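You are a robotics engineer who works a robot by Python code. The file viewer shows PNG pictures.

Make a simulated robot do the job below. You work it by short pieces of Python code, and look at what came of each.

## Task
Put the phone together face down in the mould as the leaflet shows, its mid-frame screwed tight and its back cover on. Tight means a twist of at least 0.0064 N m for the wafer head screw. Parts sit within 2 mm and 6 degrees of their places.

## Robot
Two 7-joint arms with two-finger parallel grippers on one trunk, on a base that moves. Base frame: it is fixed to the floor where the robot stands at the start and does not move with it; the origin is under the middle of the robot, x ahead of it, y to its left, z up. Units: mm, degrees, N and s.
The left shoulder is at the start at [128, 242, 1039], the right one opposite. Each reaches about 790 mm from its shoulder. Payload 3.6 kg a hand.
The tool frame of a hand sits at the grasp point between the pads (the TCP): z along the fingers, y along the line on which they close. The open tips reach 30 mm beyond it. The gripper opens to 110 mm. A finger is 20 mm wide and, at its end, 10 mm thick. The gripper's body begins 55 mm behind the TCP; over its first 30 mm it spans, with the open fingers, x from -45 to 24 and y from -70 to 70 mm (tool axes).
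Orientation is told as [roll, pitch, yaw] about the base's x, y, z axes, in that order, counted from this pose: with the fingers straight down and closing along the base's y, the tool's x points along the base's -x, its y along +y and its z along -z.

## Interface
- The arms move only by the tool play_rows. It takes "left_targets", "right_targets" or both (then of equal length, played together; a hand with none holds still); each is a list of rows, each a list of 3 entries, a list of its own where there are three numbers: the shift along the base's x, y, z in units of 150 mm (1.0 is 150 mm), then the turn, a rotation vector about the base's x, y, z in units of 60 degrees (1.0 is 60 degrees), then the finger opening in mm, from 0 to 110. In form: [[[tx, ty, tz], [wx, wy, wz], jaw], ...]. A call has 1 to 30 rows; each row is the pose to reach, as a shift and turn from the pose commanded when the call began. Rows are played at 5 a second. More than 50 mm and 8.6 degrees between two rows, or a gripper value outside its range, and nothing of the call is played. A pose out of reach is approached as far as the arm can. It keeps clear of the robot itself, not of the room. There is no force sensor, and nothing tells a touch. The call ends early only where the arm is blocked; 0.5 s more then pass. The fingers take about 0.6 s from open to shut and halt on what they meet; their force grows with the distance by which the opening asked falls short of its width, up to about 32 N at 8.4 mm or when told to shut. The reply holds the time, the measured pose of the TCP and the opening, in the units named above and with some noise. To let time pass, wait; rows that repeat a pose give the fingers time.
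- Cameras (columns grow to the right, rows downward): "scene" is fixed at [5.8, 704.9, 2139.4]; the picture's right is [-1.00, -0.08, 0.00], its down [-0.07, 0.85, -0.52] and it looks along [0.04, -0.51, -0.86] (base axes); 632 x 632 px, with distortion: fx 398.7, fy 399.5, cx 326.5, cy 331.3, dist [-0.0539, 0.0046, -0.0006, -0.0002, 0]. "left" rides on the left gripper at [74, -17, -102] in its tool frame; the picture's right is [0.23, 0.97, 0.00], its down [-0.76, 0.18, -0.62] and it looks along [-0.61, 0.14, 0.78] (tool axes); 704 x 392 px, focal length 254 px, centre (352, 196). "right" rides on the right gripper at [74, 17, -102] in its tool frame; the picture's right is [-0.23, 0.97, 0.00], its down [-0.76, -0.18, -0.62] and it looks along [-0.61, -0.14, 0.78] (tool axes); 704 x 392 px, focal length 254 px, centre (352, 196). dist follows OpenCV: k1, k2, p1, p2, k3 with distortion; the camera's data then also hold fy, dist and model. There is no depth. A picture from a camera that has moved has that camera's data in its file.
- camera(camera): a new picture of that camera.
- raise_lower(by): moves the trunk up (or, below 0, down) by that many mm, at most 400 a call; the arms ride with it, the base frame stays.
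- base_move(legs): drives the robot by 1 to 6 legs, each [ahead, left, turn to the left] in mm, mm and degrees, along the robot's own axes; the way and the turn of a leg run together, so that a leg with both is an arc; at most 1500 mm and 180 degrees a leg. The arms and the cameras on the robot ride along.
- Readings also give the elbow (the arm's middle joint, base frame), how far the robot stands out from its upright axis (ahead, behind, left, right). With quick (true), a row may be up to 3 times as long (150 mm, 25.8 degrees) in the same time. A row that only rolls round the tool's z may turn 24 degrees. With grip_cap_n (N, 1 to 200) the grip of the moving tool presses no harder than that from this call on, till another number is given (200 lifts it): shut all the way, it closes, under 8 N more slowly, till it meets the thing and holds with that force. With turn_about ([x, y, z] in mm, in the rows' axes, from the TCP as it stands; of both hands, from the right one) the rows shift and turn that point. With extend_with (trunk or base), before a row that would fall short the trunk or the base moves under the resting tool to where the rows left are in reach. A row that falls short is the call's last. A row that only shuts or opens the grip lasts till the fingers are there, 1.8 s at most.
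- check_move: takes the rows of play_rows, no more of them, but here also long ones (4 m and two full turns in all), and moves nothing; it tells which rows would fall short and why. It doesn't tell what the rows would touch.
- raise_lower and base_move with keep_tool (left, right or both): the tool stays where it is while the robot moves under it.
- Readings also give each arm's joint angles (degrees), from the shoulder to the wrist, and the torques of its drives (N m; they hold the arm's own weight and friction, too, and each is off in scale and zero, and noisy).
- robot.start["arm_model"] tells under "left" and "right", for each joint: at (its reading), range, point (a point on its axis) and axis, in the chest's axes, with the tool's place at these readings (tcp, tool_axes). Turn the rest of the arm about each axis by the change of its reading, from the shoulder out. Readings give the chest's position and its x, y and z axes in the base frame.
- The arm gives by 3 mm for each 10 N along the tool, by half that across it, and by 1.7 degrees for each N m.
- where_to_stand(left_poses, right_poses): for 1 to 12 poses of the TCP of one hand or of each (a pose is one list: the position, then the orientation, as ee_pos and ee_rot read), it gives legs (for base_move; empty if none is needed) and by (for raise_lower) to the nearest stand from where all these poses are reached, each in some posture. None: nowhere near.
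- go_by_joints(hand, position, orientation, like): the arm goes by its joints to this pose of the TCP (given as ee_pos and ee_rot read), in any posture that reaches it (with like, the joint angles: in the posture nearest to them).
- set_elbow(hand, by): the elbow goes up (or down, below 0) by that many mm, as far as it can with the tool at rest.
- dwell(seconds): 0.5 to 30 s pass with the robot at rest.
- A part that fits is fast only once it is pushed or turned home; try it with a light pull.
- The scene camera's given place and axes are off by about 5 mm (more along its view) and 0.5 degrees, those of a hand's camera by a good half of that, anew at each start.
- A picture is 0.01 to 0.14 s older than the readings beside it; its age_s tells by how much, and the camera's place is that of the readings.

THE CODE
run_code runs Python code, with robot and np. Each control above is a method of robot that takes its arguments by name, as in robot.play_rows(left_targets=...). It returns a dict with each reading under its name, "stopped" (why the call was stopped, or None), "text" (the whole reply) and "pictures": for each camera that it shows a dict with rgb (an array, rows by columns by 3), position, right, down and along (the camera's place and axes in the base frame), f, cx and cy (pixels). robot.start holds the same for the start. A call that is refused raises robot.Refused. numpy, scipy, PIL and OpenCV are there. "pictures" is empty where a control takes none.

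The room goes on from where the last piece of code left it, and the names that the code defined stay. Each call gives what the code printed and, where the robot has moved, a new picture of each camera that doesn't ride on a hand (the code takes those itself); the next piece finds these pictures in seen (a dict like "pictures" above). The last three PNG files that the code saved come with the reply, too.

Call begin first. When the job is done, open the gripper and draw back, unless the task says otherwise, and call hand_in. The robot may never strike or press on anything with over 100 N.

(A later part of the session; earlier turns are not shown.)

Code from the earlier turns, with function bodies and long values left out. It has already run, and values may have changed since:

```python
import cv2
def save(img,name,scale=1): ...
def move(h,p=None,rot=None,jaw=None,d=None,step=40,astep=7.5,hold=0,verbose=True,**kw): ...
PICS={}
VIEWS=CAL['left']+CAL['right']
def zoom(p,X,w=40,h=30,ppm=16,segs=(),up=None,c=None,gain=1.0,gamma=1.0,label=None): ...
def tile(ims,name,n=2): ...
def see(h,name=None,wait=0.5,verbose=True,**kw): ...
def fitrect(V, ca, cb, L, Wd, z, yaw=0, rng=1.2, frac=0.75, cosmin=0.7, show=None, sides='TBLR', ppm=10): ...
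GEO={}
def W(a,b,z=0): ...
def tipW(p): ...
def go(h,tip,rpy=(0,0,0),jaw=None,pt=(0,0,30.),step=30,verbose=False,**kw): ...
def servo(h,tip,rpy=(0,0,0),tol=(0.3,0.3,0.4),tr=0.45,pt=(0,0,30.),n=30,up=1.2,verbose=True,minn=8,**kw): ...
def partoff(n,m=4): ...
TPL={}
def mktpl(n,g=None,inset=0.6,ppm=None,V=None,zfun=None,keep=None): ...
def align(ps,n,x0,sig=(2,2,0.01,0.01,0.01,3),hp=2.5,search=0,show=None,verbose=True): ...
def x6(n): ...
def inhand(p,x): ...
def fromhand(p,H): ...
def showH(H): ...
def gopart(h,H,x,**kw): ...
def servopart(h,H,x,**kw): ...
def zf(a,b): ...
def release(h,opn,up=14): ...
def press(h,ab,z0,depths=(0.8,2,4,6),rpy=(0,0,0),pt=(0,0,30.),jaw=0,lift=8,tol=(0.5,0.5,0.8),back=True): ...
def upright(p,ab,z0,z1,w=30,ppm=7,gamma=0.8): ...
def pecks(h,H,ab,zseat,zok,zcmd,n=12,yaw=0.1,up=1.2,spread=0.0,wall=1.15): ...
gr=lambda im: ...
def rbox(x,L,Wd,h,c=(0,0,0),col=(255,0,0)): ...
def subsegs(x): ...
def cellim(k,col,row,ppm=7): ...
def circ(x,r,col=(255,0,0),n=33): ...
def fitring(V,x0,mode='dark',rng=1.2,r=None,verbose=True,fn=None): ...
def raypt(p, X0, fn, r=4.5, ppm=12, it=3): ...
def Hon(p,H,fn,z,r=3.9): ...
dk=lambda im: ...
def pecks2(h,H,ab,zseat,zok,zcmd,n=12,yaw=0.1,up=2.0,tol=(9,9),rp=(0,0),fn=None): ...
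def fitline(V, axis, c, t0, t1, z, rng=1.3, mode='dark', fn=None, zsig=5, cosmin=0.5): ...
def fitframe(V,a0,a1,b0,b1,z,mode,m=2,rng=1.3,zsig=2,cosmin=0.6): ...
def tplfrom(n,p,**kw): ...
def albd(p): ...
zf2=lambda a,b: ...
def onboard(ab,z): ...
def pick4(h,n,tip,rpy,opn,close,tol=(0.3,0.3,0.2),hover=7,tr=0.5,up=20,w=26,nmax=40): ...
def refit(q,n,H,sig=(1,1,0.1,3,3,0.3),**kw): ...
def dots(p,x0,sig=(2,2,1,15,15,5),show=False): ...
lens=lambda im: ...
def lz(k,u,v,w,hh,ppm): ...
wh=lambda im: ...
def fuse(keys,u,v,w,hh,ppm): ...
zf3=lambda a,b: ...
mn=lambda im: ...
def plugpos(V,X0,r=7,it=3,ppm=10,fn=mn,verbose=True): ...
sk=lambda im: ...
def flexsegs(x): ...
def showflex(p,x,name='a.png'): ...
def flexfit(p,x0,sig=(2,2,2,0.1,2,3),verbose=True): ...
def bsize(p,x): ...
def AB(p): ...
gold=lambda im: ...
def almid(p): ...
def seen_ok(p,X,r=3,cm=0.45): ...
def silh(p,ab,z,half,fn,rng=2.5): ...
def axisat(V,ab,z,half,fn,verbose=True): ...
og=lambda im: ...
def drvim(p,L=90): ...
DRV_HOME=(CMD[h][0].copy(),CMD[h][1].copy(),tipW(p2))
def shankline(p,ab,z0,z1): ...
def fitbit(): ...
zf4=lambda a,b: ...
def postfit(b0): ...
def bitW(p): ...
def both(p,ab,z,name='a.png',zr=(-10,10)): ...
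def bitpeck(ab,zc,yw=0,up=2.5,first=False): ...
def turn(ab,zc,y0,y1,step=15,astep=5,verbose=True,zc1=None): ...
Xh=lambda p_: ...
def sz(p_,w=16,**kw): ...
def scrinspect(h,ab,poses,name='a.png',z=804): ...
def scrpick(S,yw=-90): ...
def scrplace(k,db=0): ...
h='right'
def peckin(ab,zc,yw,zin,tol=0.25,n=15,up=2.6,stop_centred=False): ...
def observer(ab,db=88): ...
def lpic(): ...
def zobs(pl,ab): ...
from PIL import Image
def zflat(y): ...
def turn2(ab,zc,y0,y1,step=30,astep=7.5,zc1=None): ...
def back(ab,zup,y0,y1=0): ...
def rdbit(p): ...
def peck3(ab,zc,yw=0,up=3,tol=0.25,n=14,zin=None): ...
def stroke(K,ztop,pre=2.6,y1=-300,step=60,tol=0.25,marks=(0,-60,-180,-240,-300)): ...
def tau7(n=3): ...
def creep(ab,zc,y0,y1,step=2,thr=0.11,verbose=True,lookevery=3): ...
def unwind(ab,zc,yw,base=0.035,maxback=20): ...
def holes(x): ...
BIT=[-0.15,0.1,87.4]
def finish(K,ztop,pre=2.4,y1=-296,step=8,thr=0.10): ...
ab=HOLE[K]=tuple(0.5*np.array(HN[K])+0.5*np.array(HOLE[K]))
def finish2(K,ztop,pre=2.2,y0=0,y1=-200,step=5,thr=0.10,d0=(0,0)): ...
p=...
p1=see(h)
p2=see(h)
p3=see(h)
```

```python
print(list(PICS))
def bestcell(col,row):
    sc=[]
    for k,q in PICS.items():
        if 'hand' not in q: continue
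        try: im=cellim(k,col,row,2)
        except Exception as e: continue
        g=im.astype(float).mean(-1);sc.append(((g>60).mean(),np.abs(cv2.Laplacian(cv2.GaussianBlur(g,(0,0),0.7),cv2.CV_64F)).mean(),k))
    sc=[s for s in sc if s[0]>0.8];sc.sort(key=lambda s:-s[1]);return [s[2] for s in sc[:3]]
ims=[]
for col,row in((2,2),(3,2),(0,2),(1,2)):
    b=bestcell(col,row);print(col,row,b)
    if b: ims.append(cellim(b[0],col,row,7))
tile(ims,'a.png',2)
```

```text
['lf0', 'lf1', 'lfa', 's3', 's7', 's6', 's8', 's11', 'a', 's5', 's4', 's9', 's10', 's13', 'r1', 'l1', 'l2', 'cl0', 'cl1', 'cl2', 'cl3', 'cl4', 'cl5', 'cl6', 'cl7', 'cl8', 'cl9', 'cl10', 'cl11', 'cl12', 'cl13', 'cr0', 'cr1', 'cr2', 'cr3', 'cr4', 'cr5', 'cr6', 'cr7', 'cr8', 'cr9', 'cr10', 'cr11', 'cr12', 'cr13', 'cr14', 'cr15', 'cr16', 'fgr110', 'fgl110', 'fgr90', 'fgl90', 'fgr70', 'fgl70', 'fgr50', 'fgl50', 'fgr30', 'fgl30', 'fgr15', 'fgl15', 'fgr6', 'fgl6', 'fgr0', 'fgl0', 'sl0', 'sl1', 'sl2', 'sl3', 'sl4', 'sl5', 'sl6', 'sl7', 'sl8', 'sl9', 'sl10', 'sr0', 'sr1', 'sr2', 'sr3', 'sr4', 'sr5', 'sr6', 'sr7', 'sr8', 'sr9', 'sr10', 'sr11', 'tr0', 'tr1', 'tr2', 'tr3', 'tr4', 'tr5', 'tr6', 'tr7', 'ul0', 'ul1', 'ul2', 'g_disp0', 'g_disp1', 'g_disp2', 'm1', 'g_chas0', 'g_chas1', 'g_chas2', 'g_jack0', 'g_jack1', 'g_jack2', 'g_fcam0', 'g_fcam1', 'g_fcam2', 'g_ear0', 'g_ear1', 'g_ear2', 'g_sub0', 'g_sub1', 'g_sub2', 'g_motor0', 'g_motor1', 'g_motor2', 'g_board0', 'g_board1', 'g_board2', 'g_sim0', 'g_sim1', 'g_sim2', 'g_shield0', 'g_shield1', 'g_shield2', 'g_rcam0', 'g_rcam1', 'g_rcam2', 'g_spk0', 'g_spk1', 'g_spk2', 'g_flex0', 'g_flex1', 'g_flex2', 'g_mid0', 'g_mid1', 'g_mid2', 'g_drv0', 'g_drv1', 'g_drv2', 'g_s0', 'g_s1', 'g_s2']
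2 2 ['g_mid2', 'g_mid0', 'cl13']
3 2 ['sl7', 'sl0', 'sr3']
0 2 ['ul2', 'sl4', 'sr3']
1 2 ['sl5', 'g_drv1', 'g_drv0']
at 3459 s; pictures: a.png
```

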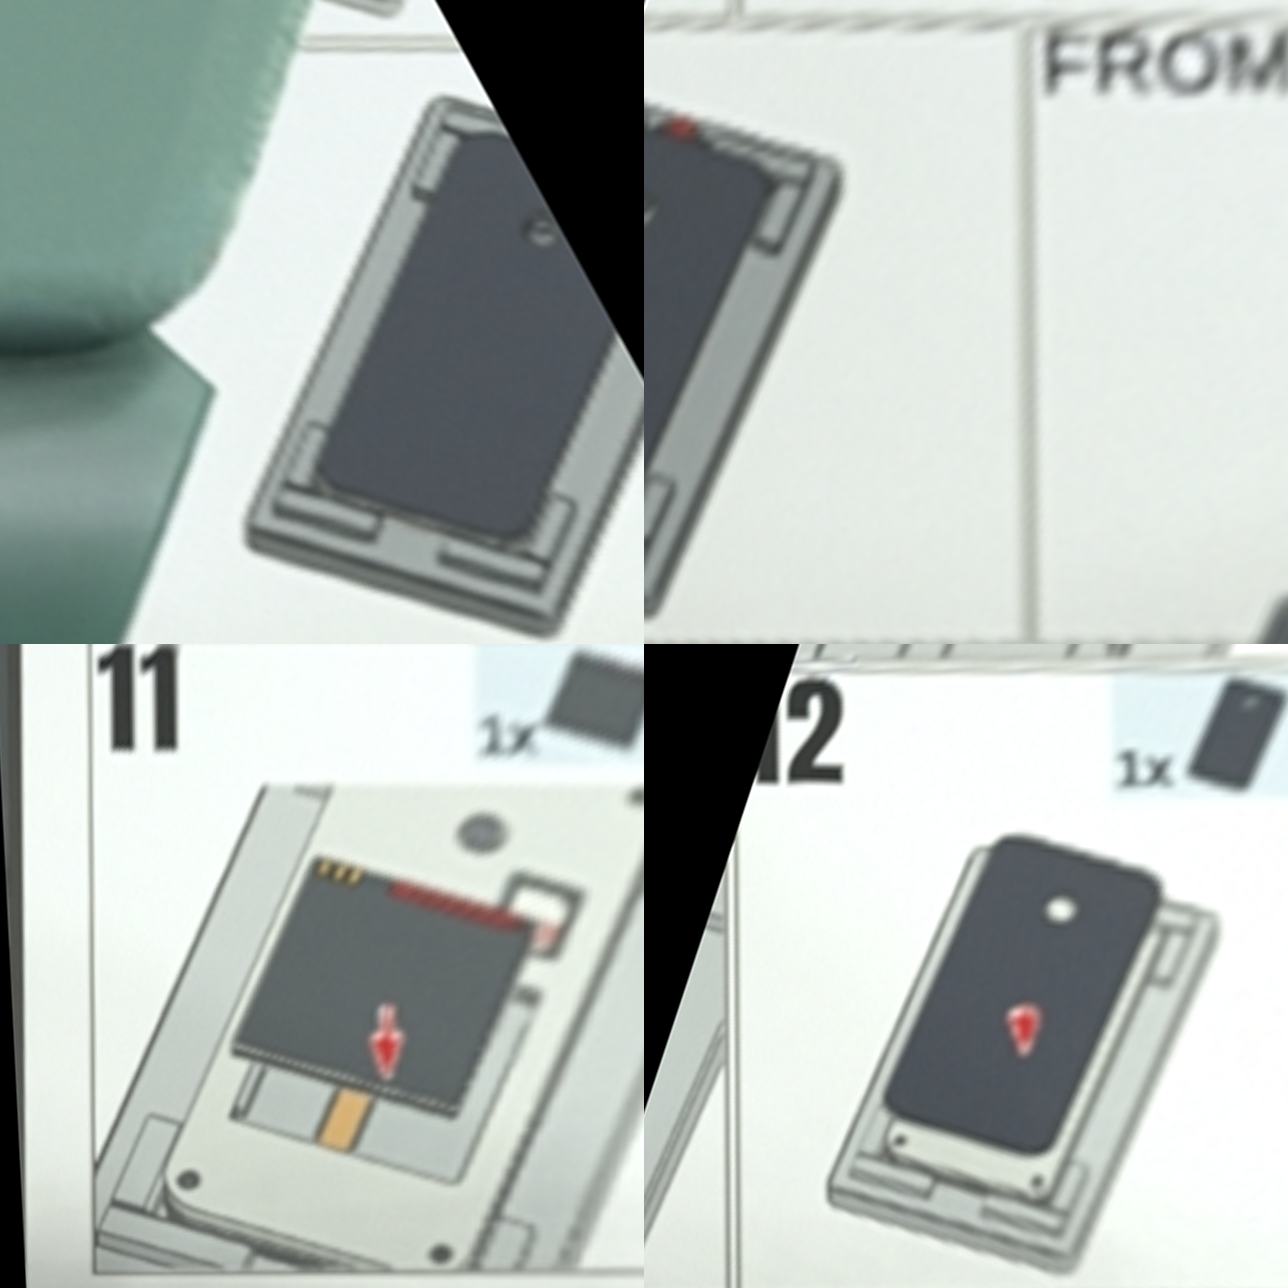

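```python
go(h,(40,-110,880),(0,0,0),jaw=100,step=25)
VB=[]
for tip,r_ in(((64,-107,830),(0,0,0)),((64,-107,806),(0,0,0)),((40,-110,812),(0,0,0))):
    go(h,tip,r_,step=20);VB.append(see(h))
go(h,(20,-60,835),(0,0,0),step=20)
VWIN=[]
for tip,r_ in(((30,0,820),(0,0,0)),((-19,0,815),(0,0,0)),((-19,0,820),(0,0,-90)),((-19,-45,820),(0,0,-90)),((-19,0,820),(0,0,-180)),((-60,0,820),(0,0,-180)),((-19,0,820),(0,0,-90)),((-19,0,830),(0,0,0))):
    go(h,tip,r_,step=20);VWIN.append(see(h))
tile([q['rgb'] for q in VB+VWIN[:5]],'a.png',2)
```

```text
see tip [  64.45 -105.29  829.32] rpy [-0.22 -0.05 -0.14] | read [  65.84 -106.16  829.7 ] gap 100.1 | n 77 e 0.20 [0.08 0.04 0.08]
see tip [  64.36 -106.12  805.43] rpy [-0.23 -0.08 -0.16] | read [  63.45 -106.45  805.8 ] gap 100.1 | n 74 e 0.24 [0.05 0.03 0.08]
see tip [  40.91 -108.68  811.57] rpy [-0.21 -0.06 -0.13] | read [  39.85 -108.37  813.3 ] gap 100.1 | n 71 e 0.20 [0.07 0.04 0.08]
see tip [ 30.6   -0.25 820.97] rpy [-0.18 -0.12 -0.06] | read [ 30.66  -0.72 821.5 ] gap 100.1 | n 68 e 0.29 [0.05 0.04 0.07]
see tip [-17.66   0.53 815.58] rpy [-0.19 -0.05 -0.14] | read [-17.23   1.25 815.9 ] gap 100.1 | n 52 e 0.35 [0.06 0.04 0.09]
see tip [-18.26   0.36 820.24] rpy [ -0.06   1.08 -90.07] | read [-18.48   0.42 819.4 ] gap 100.1 | n 34 e 0.30 [0.08 0.09 0.12]
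see tip [-19.13 -45.23 819.68] rpy [  0.03   0.54 -89.96] | read [-18.15 -44.99 820.  ] gap 100.1 | n 51 e 0.35 [0.04 0.05 0.09]
see tip [-18.45   0.71 819.1 ] rpy [  -0.17    0.47 -180.14] | read [-18.57   1.55 819.6 ] gap 100.1 | n 52 e 0.86 [0.08 0.05 0.17]
see tip [-58.51   0.9  819.36] rpy [  -0.26    0.76 -180.19] | read [-58.07   0.77 819.2 ] gap 100.1 | n 49 e 0.42 [0.05 0.04 0.1 ]
see tip [-18.32   0.41 820.41] rpy [  0.19   0.71 -90.05] | read [-18.36   0.71 819.6 ] gap 100.1 | n 34 e 0.28 [0.07 0.08 0.12]
see tip [-18.19   0.18 829.39] rpy [-0.28 -0.13 -0.01] | read [-17.49   0.84 830.  ] gap 100.1 | n 55 e 0.33 [0.07 0.05 0.09]
at 3487 s; pictures: scene, a.png
```

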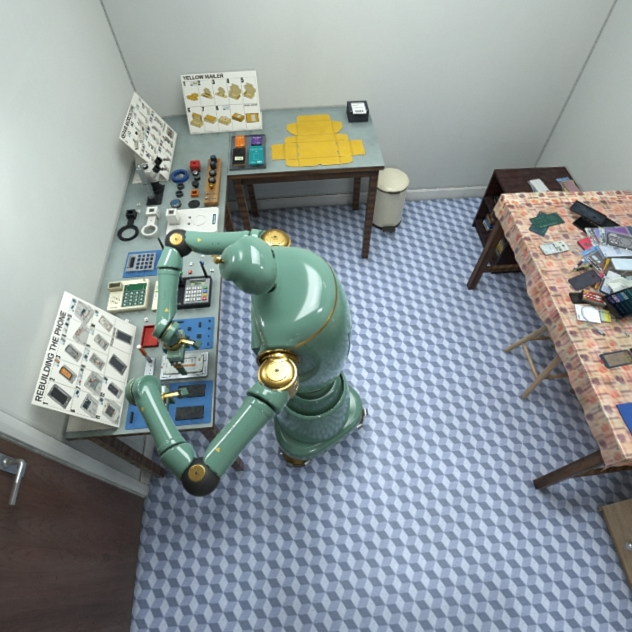

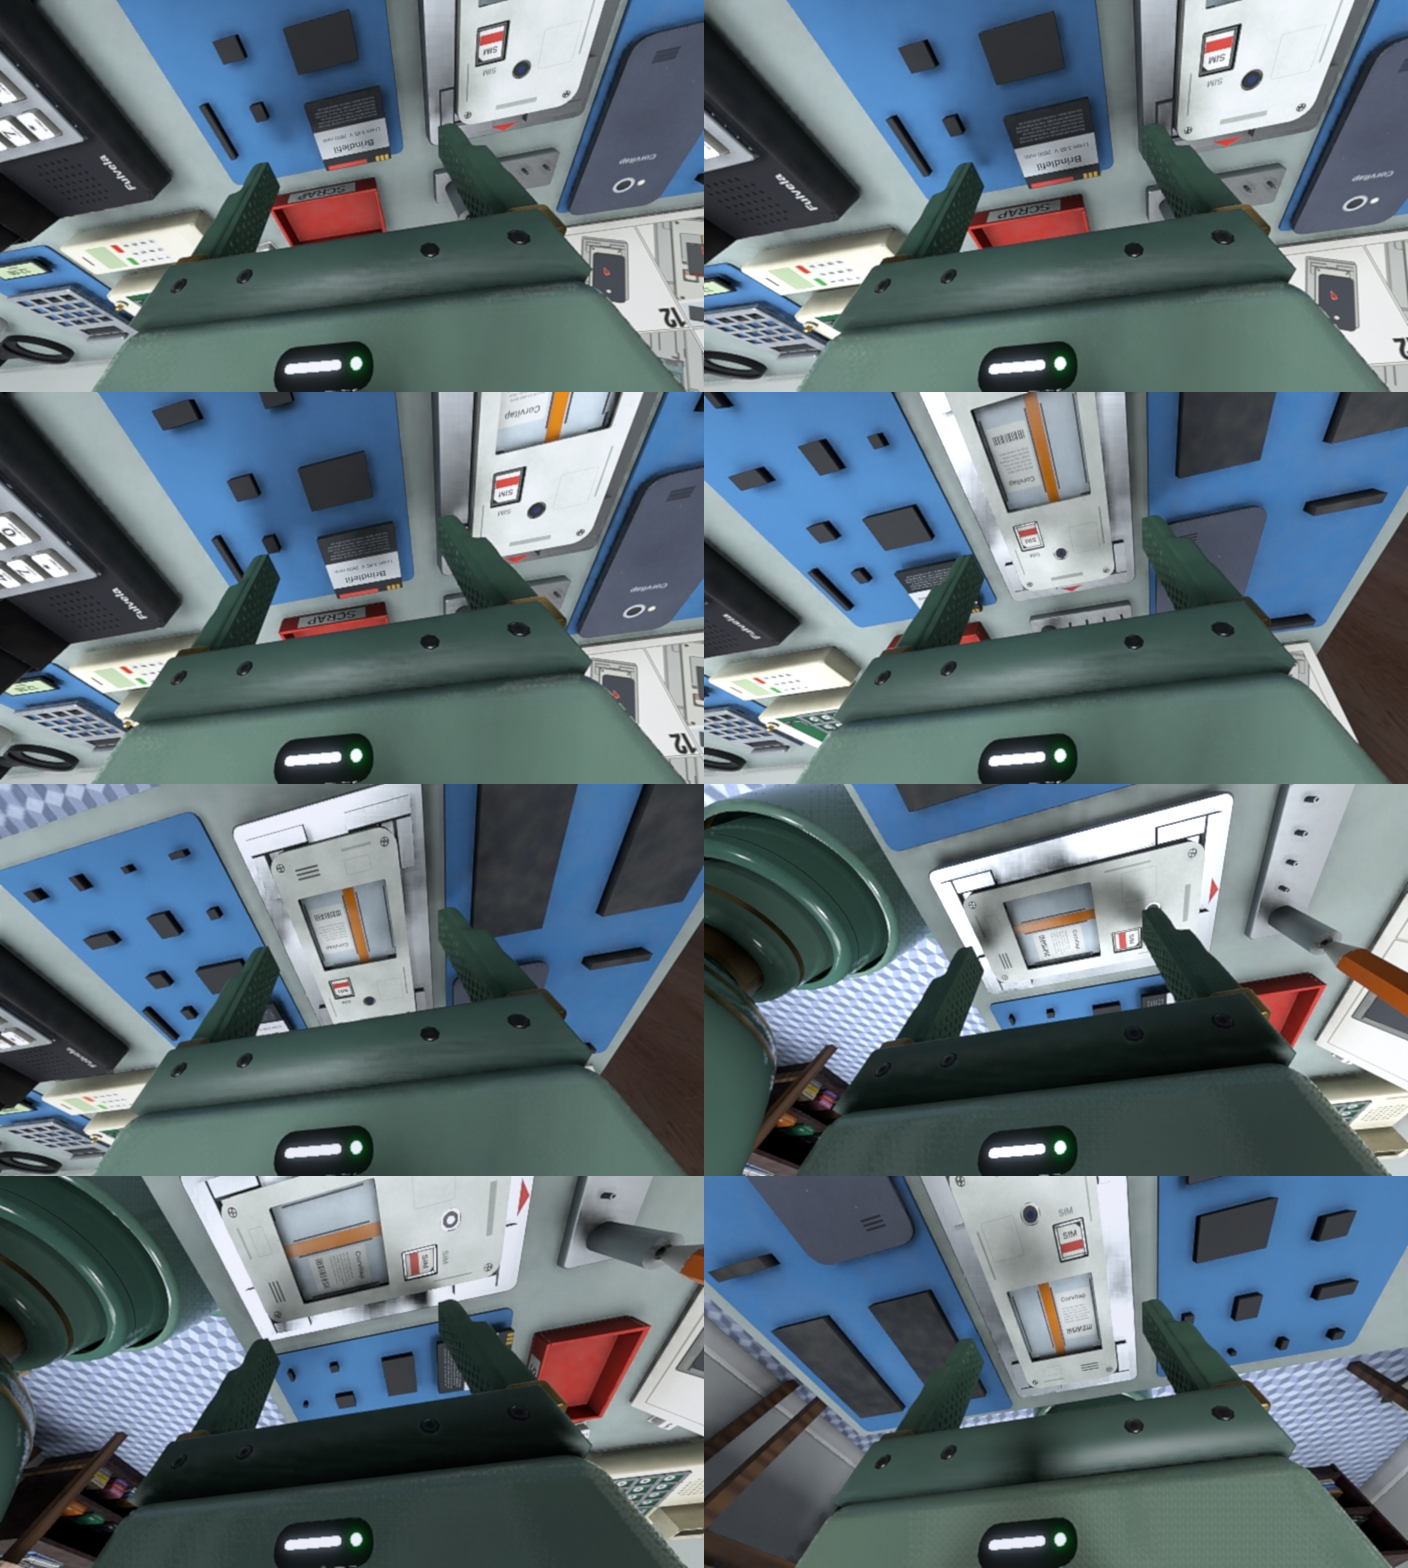

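```python
g=GEO['mid']
xw,im1=fitrect(VIEWS,g[0]-19.2,g[1],54,52.3,g[5],yaw=g[4],show=8);print('window on pedestal',xw,xw[:2]-g[:2])
for q in VWIN:
    x=align(q,'mid',[0,-0.2,803.15,0,0,0],verbose=False);print('mid',x[[0,1,5]],'win',fitrect([q],-19.2,-0.1,54,52.3,803.15,cosmin=0.5))
xw2,im2=fitrect(VWIN,-19.2,-0.1,54,52.3,803.15,show=8);print(xw2)
g=GEO['batt']
for q in VB: print(fitrect([q],*g[:4],g[5],yaw=g[4],cosmin=0.5))
xb,im3=fitrect(VIEWS,*g[:4],g[5],yaw=g[4],show=8);print(xb)
tile([im1,im2,im3,zoom(VB[1],W(g[0],g[1],g[5]),70,62,8,gamma=0.7)],'a.png',2)
```

```text
window on pedestal [ 99.64 188.72  53.95  52.22  -0.02] [-19.05   0.15]
mid [-0.11 -0.29  0.05] win (array([-19.21,   0.02,  54.49,  52.48,   0.04]), np.float64(0.04514989481264576))
mid [-0.08 -0.27 -0.08] win (array([-19.36,  -0.57,  54.28,  51.38,  -0.03]), np.float64(0.06066298850236126))
mid [-0.42 -0.3  -0.25] win (array([-19.14,   0.05,  54.74,  52.27,  -0.02]), np.float64(0.0885780352451648))
mid [-0.12 -0.22 -0.01] win (array([-19.09,  -0.86,  54.49,  50.66,   0.13]), np.float64(0.03211537881025594))
mid [ 0.13 -0.14 -0.19] win (array([-18.61,  -0.17,  54.14,  52.36,  -0.02]), np.float64(0.06826332086548248))
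mid [-0.03 -0.2  -0.16] win (array([-19.  ,  -0.25,  54.58,  52.72,   0.01]), np.float64(0.023986073670683946))
mid [-0.42 -0.29 -0.27] win (array([-19.14,   0.04,  54.76,  52.31,  -0.03]), np.float64(0.07815907613263808))
mid [-0.12 -0.24 -0.06] win (array([-19.35,  -0.5 ,  54.42,  51.51,   0.05]), np.float64(0.07749627194721323))
[-19.08  -0.12  54.67  52.57  -0.08]
(array([  63.96, -106.69,   53.5 ,   51.51,    0.05]), np.float64(0.10195457703010417))
(array([  63.07, -106.7 ,   54.96,   51.42,    0.12]), np.float64(0.056715670279430704))
(array([  63.67, -106.74,   53.75,   51.44,    0.21]), np.float64(0.1004029668887684))
[  63.9  -106.75   53.47   51.54    0.38]
Traceback (most recent call last):
  File "code222", line 10, in <module>
    tile([im1,im2,im3,zoom(VB[1],W(g[0],g[1],g[5]),70,62,8,gamma=0.7)],'a.png',2)
    ~~~~^^^^^^^^^^^^^^^^^^^^^^^^^^^^^^^^^^^^^^^^^^^^^^^^^^^^^^^^^^^^^^^^^^^^^^^^^
  File "code36", line 23, in tile
    save(np.vstack([np.hstack(ims[i:i+n]) for i in range(0,len(ims),n)]),name)
                    ~~~~~~~~~^^^^^^^^^^^^
ValueError: all the input array dimensions except for the concatenation axis must match exactly, but along dimension 0, the array at index 0 has size 497 and the array at index 1 has size 496
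at 3487 s; pictures: none, as the robot has not moved
```

```python
def tile2(ims,name='a.png',n=2):
    H_=max(i.shape[0] for i in ims);W_=max(i.shape[1] for i in ims)
    ims=[np.pad(i,((0,H_-i.shape[0]),(0,W_-i.shape[1]),(0,0))) for i in ims]
    while len(ims)%n: ims.append(ims[0]*0)
    save(np.vstack([np.hstack(ims[i:i+n]) for i in range(0,len(ims),n)]),name)
tile2([im1,im2,im3,zoom(VB[1],W(g[0],g[1],g[5]),70,62,8,gamma=0.7)],'a.png',2)
tile2([zoom(q,W(-19.2,0,800),70,62,8,gamma=0.9) for q in (VWIN[0],VWIN[1],VWIN[2],VWIN[3],VWIN[4],VWIN[5])],'b.png',3)
```

```text
at 3487 s; pictures: a.png, b.png
```

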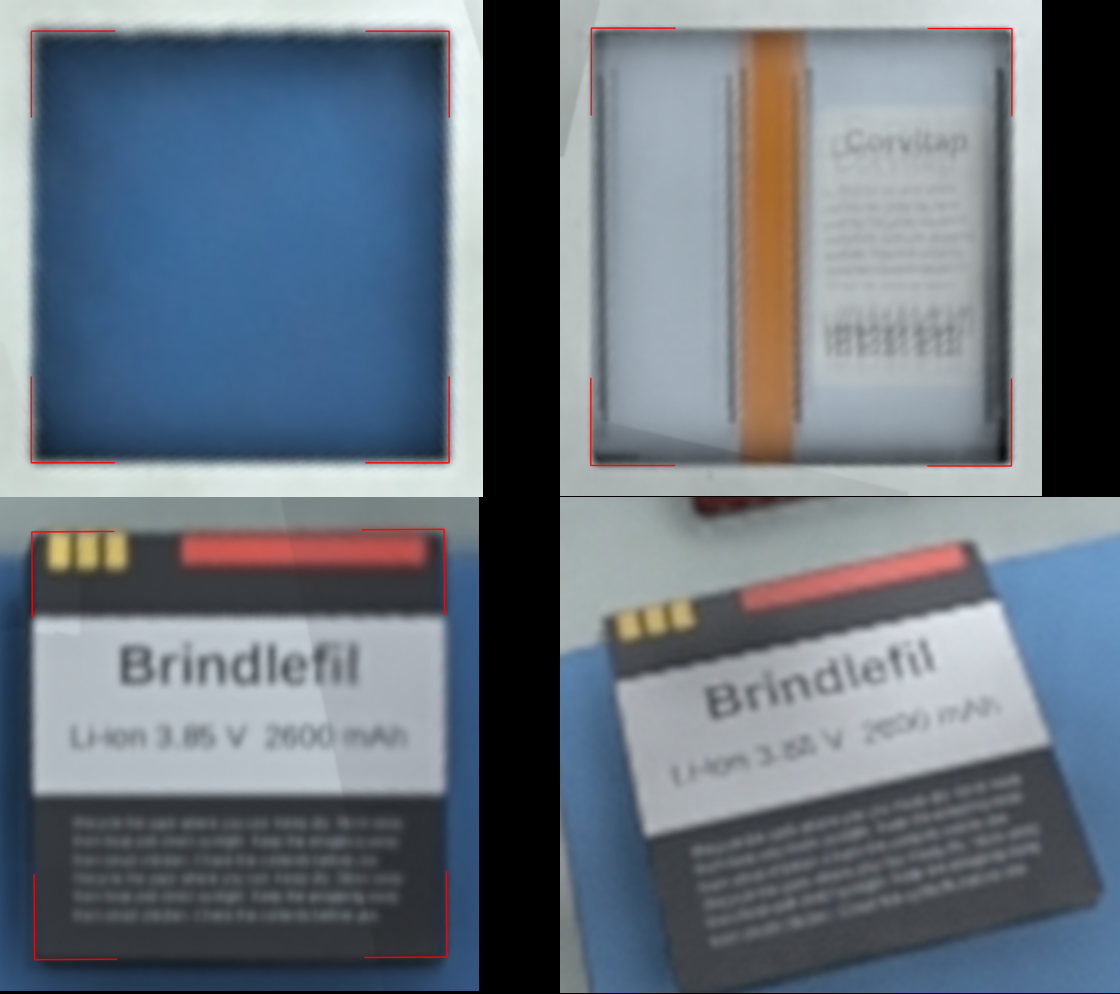

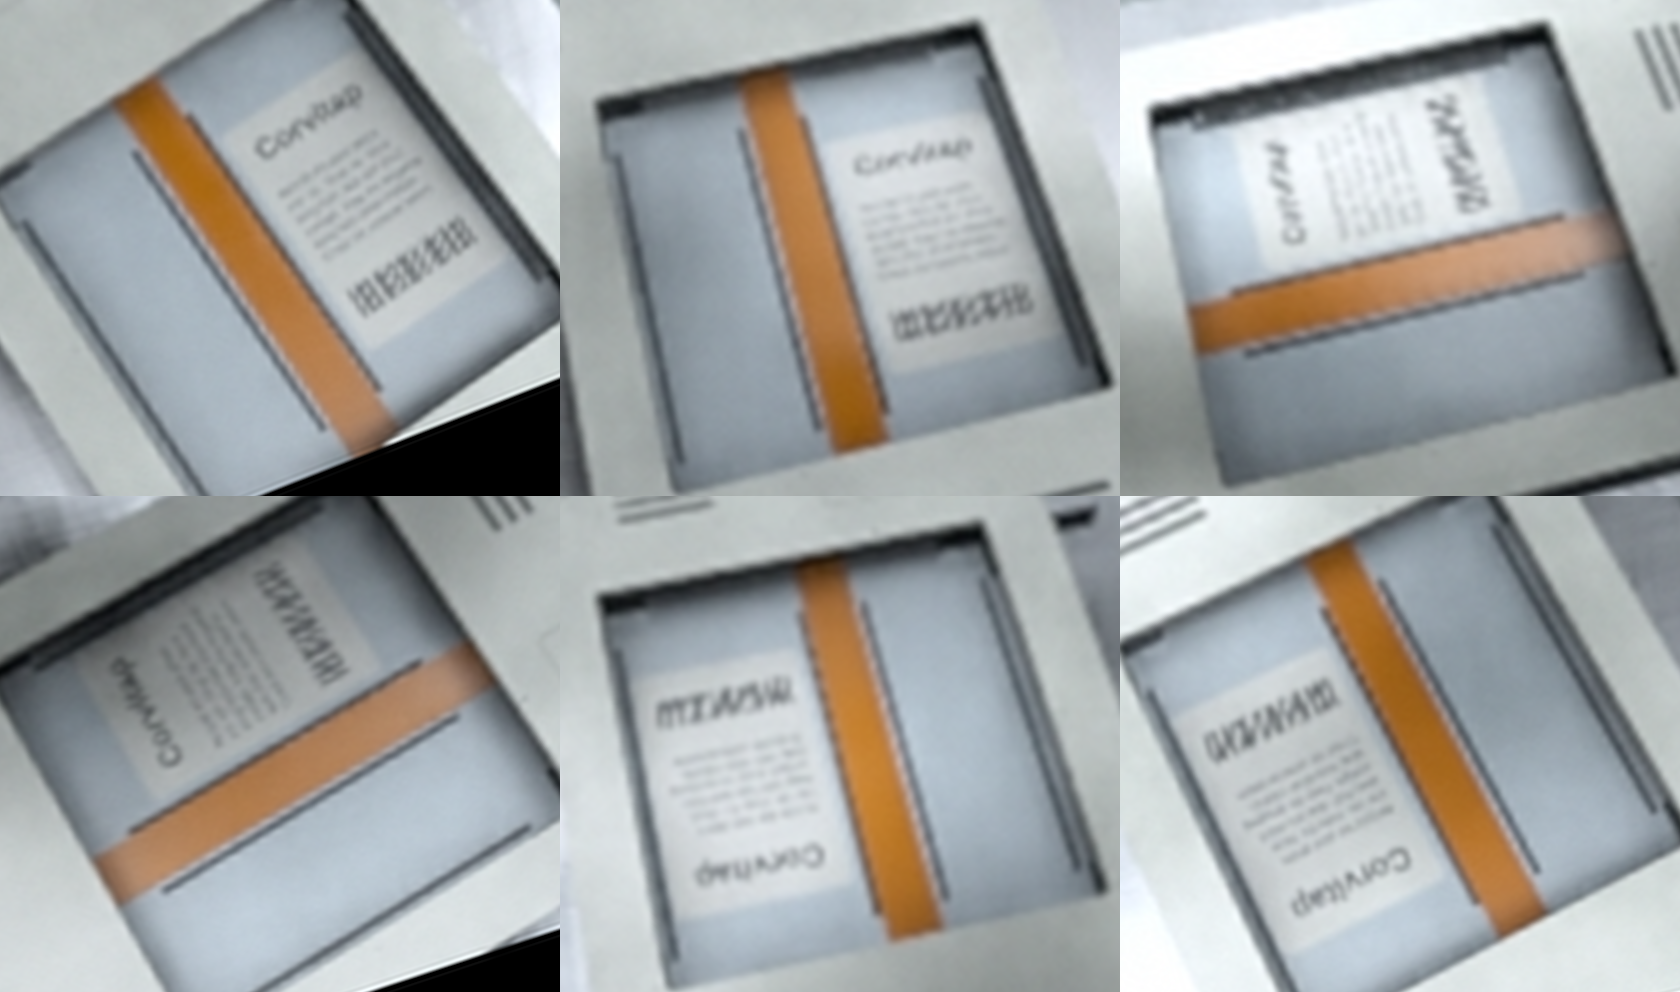

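```python
GEO['batt']=np.array([63.92,-106.73,53.5,51.5,0.12,794.85])
mktpl('batt',inset=0.8,ppm=4)
n='batt';g=GEO[n]
go(h,(20,-70,835),(0,0,0),step=20)
go(h,(g[0],g[1],815),(0,0,0),jaw=59,step=20)
p=servo(h,np.array([g[0],g[1],800]),(0,0,0.1),tol=(0.6,0.6,0.8),tr=0.6)
p0=servo(h,np.array([g[0],g[1],792.3]),(0,0,0.1),tol=(0.4,0.35,0.25),tr=0.4,n=40);PICS['g_batt0']=p0
x0=align(p0,n,x6(n));partoff(n,3)
move(h,jaw=0,hold=4,verbose=False,grip_cap_n=7.5)
p1=see(h,'g_batt1');x1=align(p1,n,x0);x1b=align(p1,n,x0,sig=(1,1,0.5,2,2,1))
H=inhand(p1,x6(n)+x1-x0);showH(H)
tile([zoom(q,W(g[0],g[1],g[5]),90,70,8,gamma=0.7) for q in(p0,p1)],'a.png',2)
```

```text
servo right tries 4 ok True at [  63.97 -106.37  800.08] err [0.05 0.36 0.08] rot [-0.31 -0.14 -0.12] gap 58.7 n 61 sd [0.04 0.03 0.08]
servo right tries 1 ok True at [  63.81 -106.93  792.16] err [-0.11 -0.2  -0.14] rot [-0.32 -0.2  -0.1 ] gap 58.7 n 57 sd [0.03 0.03 0.06]
align batt [  63.89 -106.69  794.85    0.      0.      0.12] ncc 0.97 vis 1.00 sd [0.01 0.01 0.01 0.01 0.01 0.02]
see tip [  63.95 -106.97  791.94] rpy [ 0.02 -0.1  -0.04] | read [  63.06 -107.34  792.7 ] gap 51.3 | n 29 e 0.28 [0.04 0.06 0.08]
align batt [  64.09 -106.87  794.85    0.      0.      0.02] ncc 0.97 vis 1.00 sd [0.01 0.01 0.01 0.01 0.01 0.02]
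align batt [  64.07 -106.86  794.87   -0.07   -0.04    0.  ] ncc 0.97 vis 1.00 sd [0.03 0.01 0.06 0.06 0.05 0.03]
in hand [-0.17  0.06 -2.91] [-0.02  0.1   0.06]
at 3497 s; pictures: scene, a.png
```

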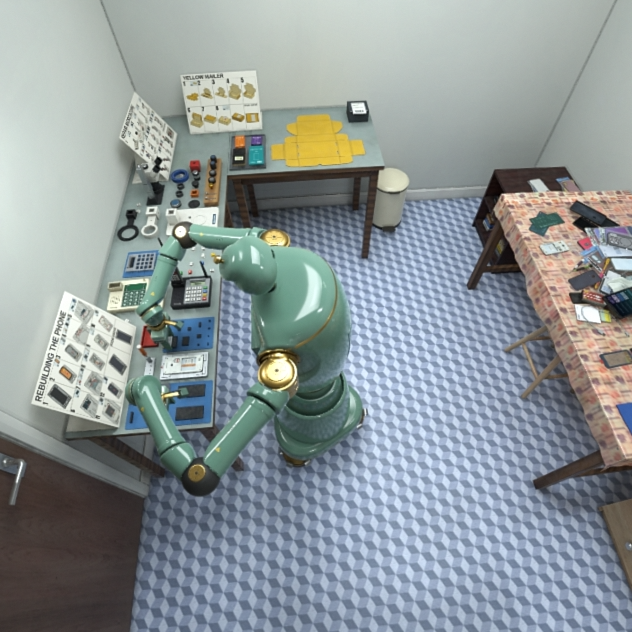

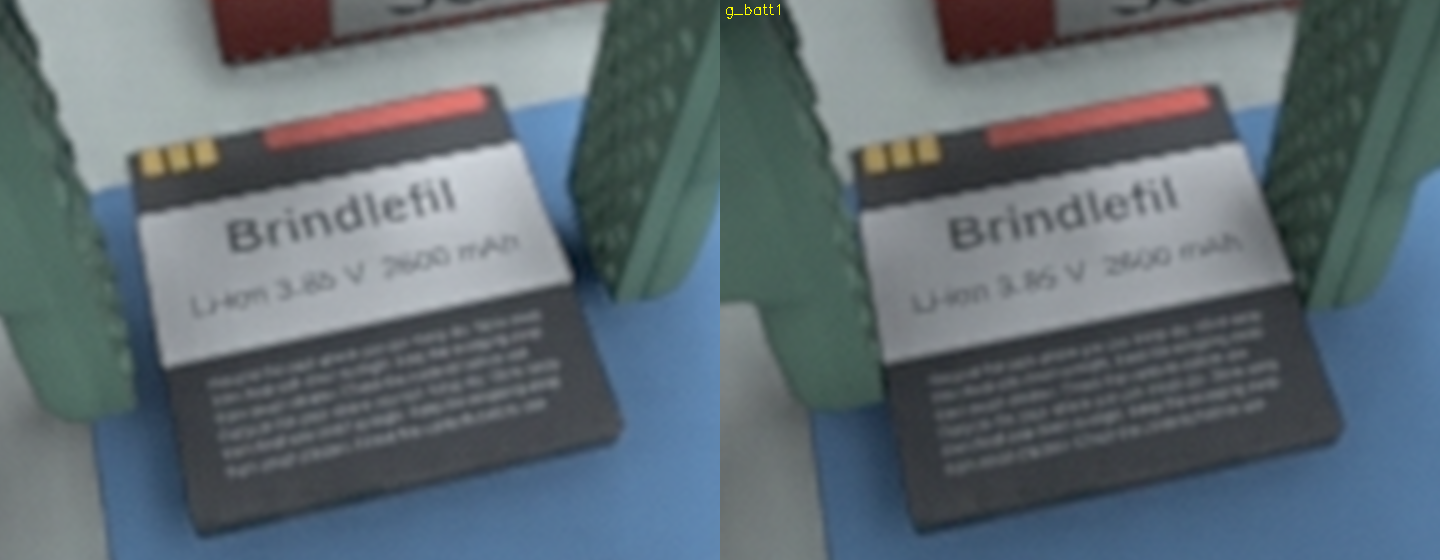

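```python
move(h,d=[0,0,4],step=2,verbose=False);move(h,d=[0,0,26],step=8,verbose=False)
p2=see(h,'g_batt2');H2=refit(p2,n,H,sig=(1,1,0.5,3,3,1));showH(H2)
gopart(h,H,[10,-50,825,0,0,0],step=20)
WIN=np.array([-19.15,-0.2])
gopart(h,H,[*WIN,816,0,0,-0.05],step=15)
p=servopart(h,H,[*WIN,810,0,0,-0.05],tol=(0.4,0.4,0.5),tr=0.35);showH(refit(p,n,H,sig=(1,1,0.5,3,3,1)))
keepm=TPL['mid']['m'].copy();uv=TPL['mid']['uv']
TPL['mid2']=dict(TPL['mid']);TPL['mid2']['m']=keepm&((uv[...,0]<-48.5)|(uv[...,0]>22))
align(p,'mid2',[-0.1,-0.2,803.15,0,0,0]);align(VWIN[1],'mid2',[-0.1,-0.2,803.15,0,0,0])
tile2([zoom(p,W(*WIN,805),100,80,10,gamma=0.8)],'a.png',1)
```

```text
see tip [  63.26 -106.9   821.55] rpy [ 0.07 -0.07 -0.03] | read [  62.97 -106.71  821.4 ] gap 51.3 | n 28 e 0.23 [0.08 0.07 0.09]
align batt [  63.4  -106.8   824.44    0.02   -0.11    0.04] ncc 0.97 vis 1.00 sd [0.03 0.01 0.06 0.06 0.05 0.03]
in hand [-0.15  0.1  -2.89] [-0.05 -0.04  0.07]
servo right tries 3 ok True at [-19.49  -0.45 810.14] err [-0.34 -0.25  0.14] rot [0.03 0.13 0.13] gap 51.3 n 39 sd [0.07 0.07 0.12]
align batt [-19.54  -0.4  810.18   0.04   0.31   0.1 ] ncc 0.96 vis 1.00 sd [0.03 0.01 0.05 0.06 0.05 0.03]
in hand [-0.11  0.1  -2.94] [-0.03  0.29  0.09]
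align mid2 [ -0.06  -0.19 803.15   0.     0.    -0.02] ncc 0.71 vis 0.62 sd [0.   0.01 0.01 0.01 0.01 0.01]
align mid2 [  0.01  -0.25 803.15   0.     0.    -0.07] ncc 0.74 vis 0.79 sd [0.   0.   0.01 0.01 0.01 0.01]
at 3505 s; pictures: scene, a.png
```

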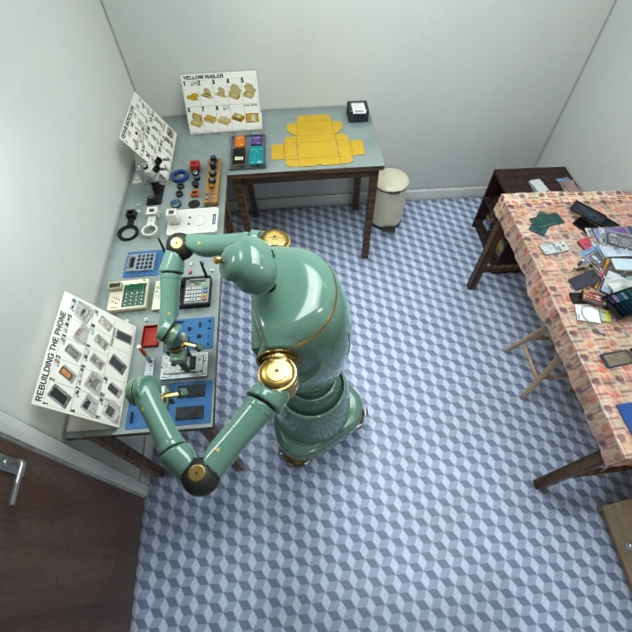

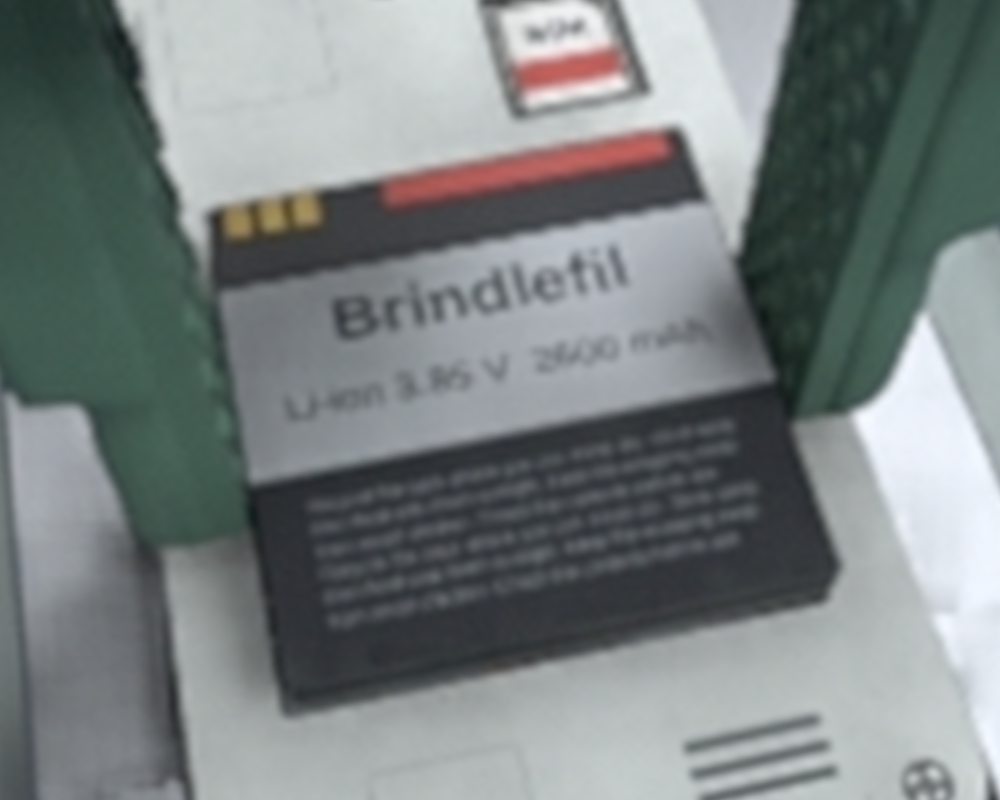

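```python
WIN=np.array([-19.12,-0.12])
def bfn(p):
    x=align(p,'batt',fromhand(p,H),sig=(1,1,1,3,3,1),verbose=False);return 'seen %s'%x
p,x,ok=pecks2(h,H,WIN,807.3,0.45,0,n=8,yaw=-0.05,up=2.0,tol=(0.55,0.55),fn=bfn);print(ok)
tile2([zoom(p,W(*WIN,805),100,80,10,gamma=0.8)],'a.png',1)
```

```text
try 0 off [-0.57  0.18] z above seat -0.43 rpy [0.09 0.06 0.04] gap 51.3 n 36 seen [-19.74   0.11 806.91   0.09   0.22   0.07]
  try 1 off [ 0.1  -0.48] z above seat 0.18 rpy [0.06 0.11 0.02] gap 51.3 n 37 seen [-19.06  -0.55 807.5    0.06   0.25   0.04]
True
at 3508 s; pictures: scene, a.png
```

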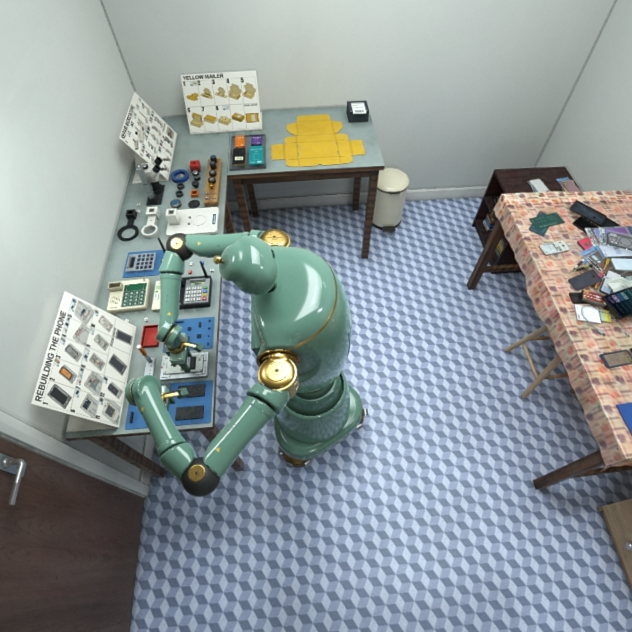

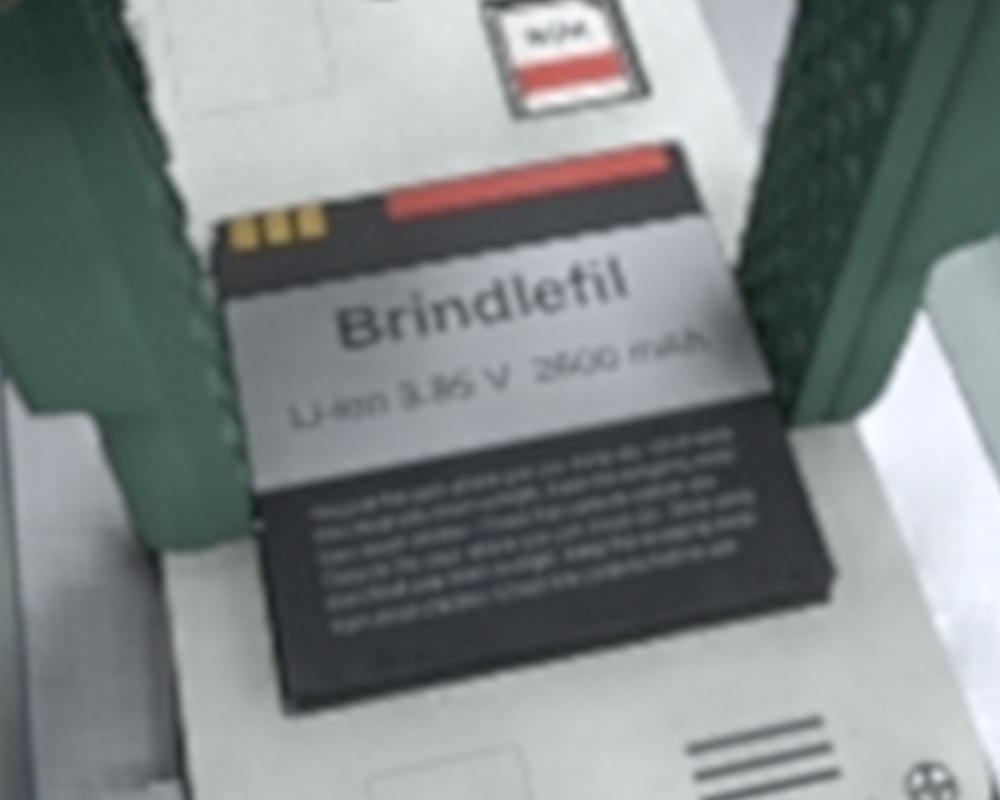

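```python
p,x,ok=pecks2(h,H,WIN,806.1,0.45,-0.5,n=20,yaw=-0.05,up=0.7,tol=(0.25,0.25),fn=bfn);print(ok)
if ok:
    p=release(h,56,up=12)
    x=align(p,'batt',[*WIN,802.7,0,0,0],sig=(1,1,2,3,3,1))
    p3=see(h);x=align(p3,'batt',[*WIN,802.7,0,0,0],sig=(1,1,2,3,3,1))
    tile2([zoom(q,W(*WIN,803),100,80,8,gamma=0.8) for q in(p,p3)],'a.png',2)
```

```text
try 0 off [ 0.27 -0.12] z above seat 0.21 rpy [0.02 0.06 0.02] gap 51.3 n 35 seen [-18.9   -0.2  806.34   0.02   0.22   0.05]
  try 1 off [ 0.39 -0.46] z above seat 0.12 rpy [-0.05  0.09  0.04] gap 51.3 n 37 seen [-18.78  -0.54 806.24  -0.05   0.24   0.07]
  try 2 off [ 0.34 -0.3 ] z above seat 0.10 rpy [ 0.02 -0.01  0.06] gap 51.3 n 37 seen [-18.83  -0.38 806.23   0.03   0.15   0.09]
  try 3 off [-0.59  0.  ] z above seat 0.18 rpy [ 0.02 -0.05  0.05] gap 51.3 n 35 seen [-19.75  -0.07 806.3    0.04   0.1    0.07]
  try 4 off [0.09 0.33] z above seat 0.19 rpy [0.01 0.03 0.02] gap 51.3 n 38 seen [-19.09   0.26 806.33   0.01   0.18   0.05]
  try 5 off [-0.13 -0.37] z above seat 0.19 rpy [0.03 0.05 0.04] gap 51.3 n 36 seen [-19.31  -0.44 806.34   0.03   0.22   0.06]
  try 6 off [-0.41 -0.16] z above seat 0.19 rpy [ 0.03 -0.06  0.06] gap 51.3 n 35 seen [-19.57  -0.23 806.32   0.04   0.09   0.09]
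  try 7 off [-0.58 -0.05] z above seat 0.19 rpy [ 0.03 -0.02  0.06] gap 51.3 n 35 seen [-19.75  -0.12 806.33   0.06   0.14   0.09]
  try 8 off [-0.56 -0.04] z above seat 0.18 rpy [0.02 0.02 0.07] gap 51.3 n 35 seen [-19.76  -0.12 806.35   0.03   0.2    0.09]
  try 9 off [-0.12  0.19] z above seat 0.23 rpy [0.07 0.04 0.04] gap 51.3 n 37 seen [-19.29   0.11 806.37   0.09   0.21   0.08]
True
align batt [-19.26  -0.21 802.49   0.05  -0.19   0.22] ncc 0.97 vis 1.00 sd [0.03 0.01 0.06 0.07 0.05 0.03]
see tip [-19.59   0.26 814.33] rpy [ 0.06 -0.03 -0.03] | read [-18.97   0.96 814.6 ] gap 55.7 | n 42 e 0.43 [0.06 0.08 0.11]
align batt [-19.33  -0.15 802.55  -0.01  -0.08   0.19] ncc 0.98 vis 1.00 sd [0.03 0.01 0.06 0.07 0.05 0.03]
at 3524 s; pictures: scene, a.png
```

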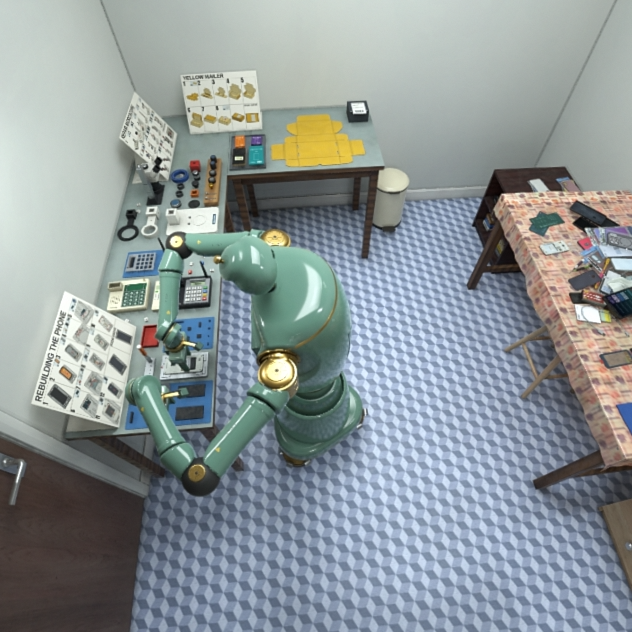

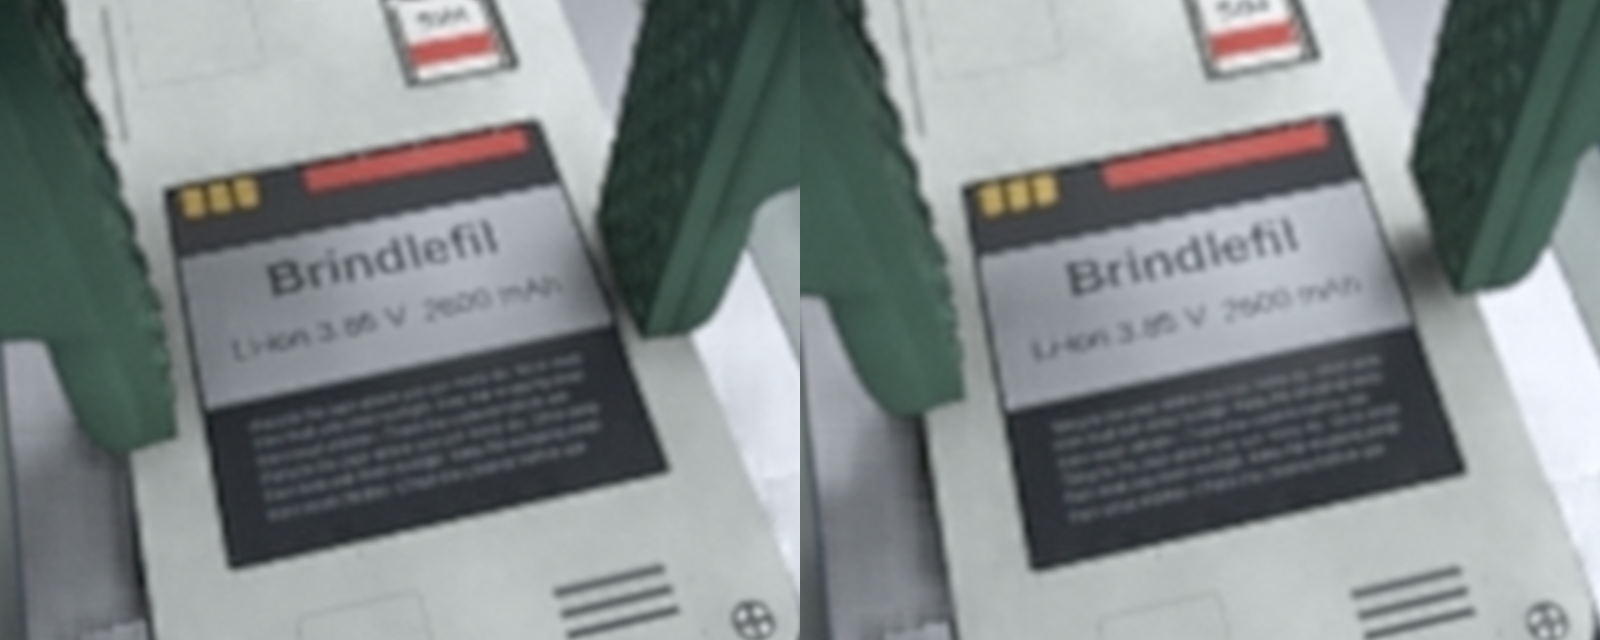

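```python
move(h,d=[0,0,3],verbose=False,grip_cap_n=200)
w=press(h,WIN,802.5,depths=(0.8,2,3.5,5))
go(h,(-10,0,820),(0,0,0),jaw=90);p3=see(h);x=align(p3,'batt',[*WIN,802.5,0,0,0],sig=(1,1,2,3,3,1))
print(align(p3,'mid2',[-0.1,-0.2,803.15,0,0,0]))
tile2([zoom(p3,W(0,0,803),120,140,8,gamma=0.8)],'a.png',1)
```

```text
press 0.8 [-18.77  -0.52] z-FL 5.90 rpy [ 0.    0.05 -0.04]
  press 2.0 [-18.75  -0.57] z-FL 4.78 rpy [-0.32  0.2  -0.06]
  press 3.5 [-18.75  -0.56] z-FL 4.82 rpy [-0.29  0.16 -0.05]
  press 5.0 [-18.71  -0.52] z-FL 4.76 rpy [-0.31  0.13 -0.05]
  eased [-18.85  -0.29] z-FL 5.70
see tip [ -9.61   0.08 820.68] rpy [0.05 0.14 0.06] | read [ -9.26  -0.68 820.9 ] gap 90.4 | n 45 e 0.45 [0.06 0.06 0.09]
align batt [-19.14  -0.12 802.55   0.07  -0.09   0.25] ncc 0.98 vis 1.00 sd [0.03 0.01 0.06 0.08 0.07 0.04]
align mid2 [ -0.06  -0.12 803.15   0.     0.     0.03] ncc 0.67 vis 0.97 sd [0.   0.   0.01 0.01 0.01 0.  ]
[ -0.06  -0.12 803.15   0.     0.     0.03]
at 3535 s; pictures: scene, a.png
```

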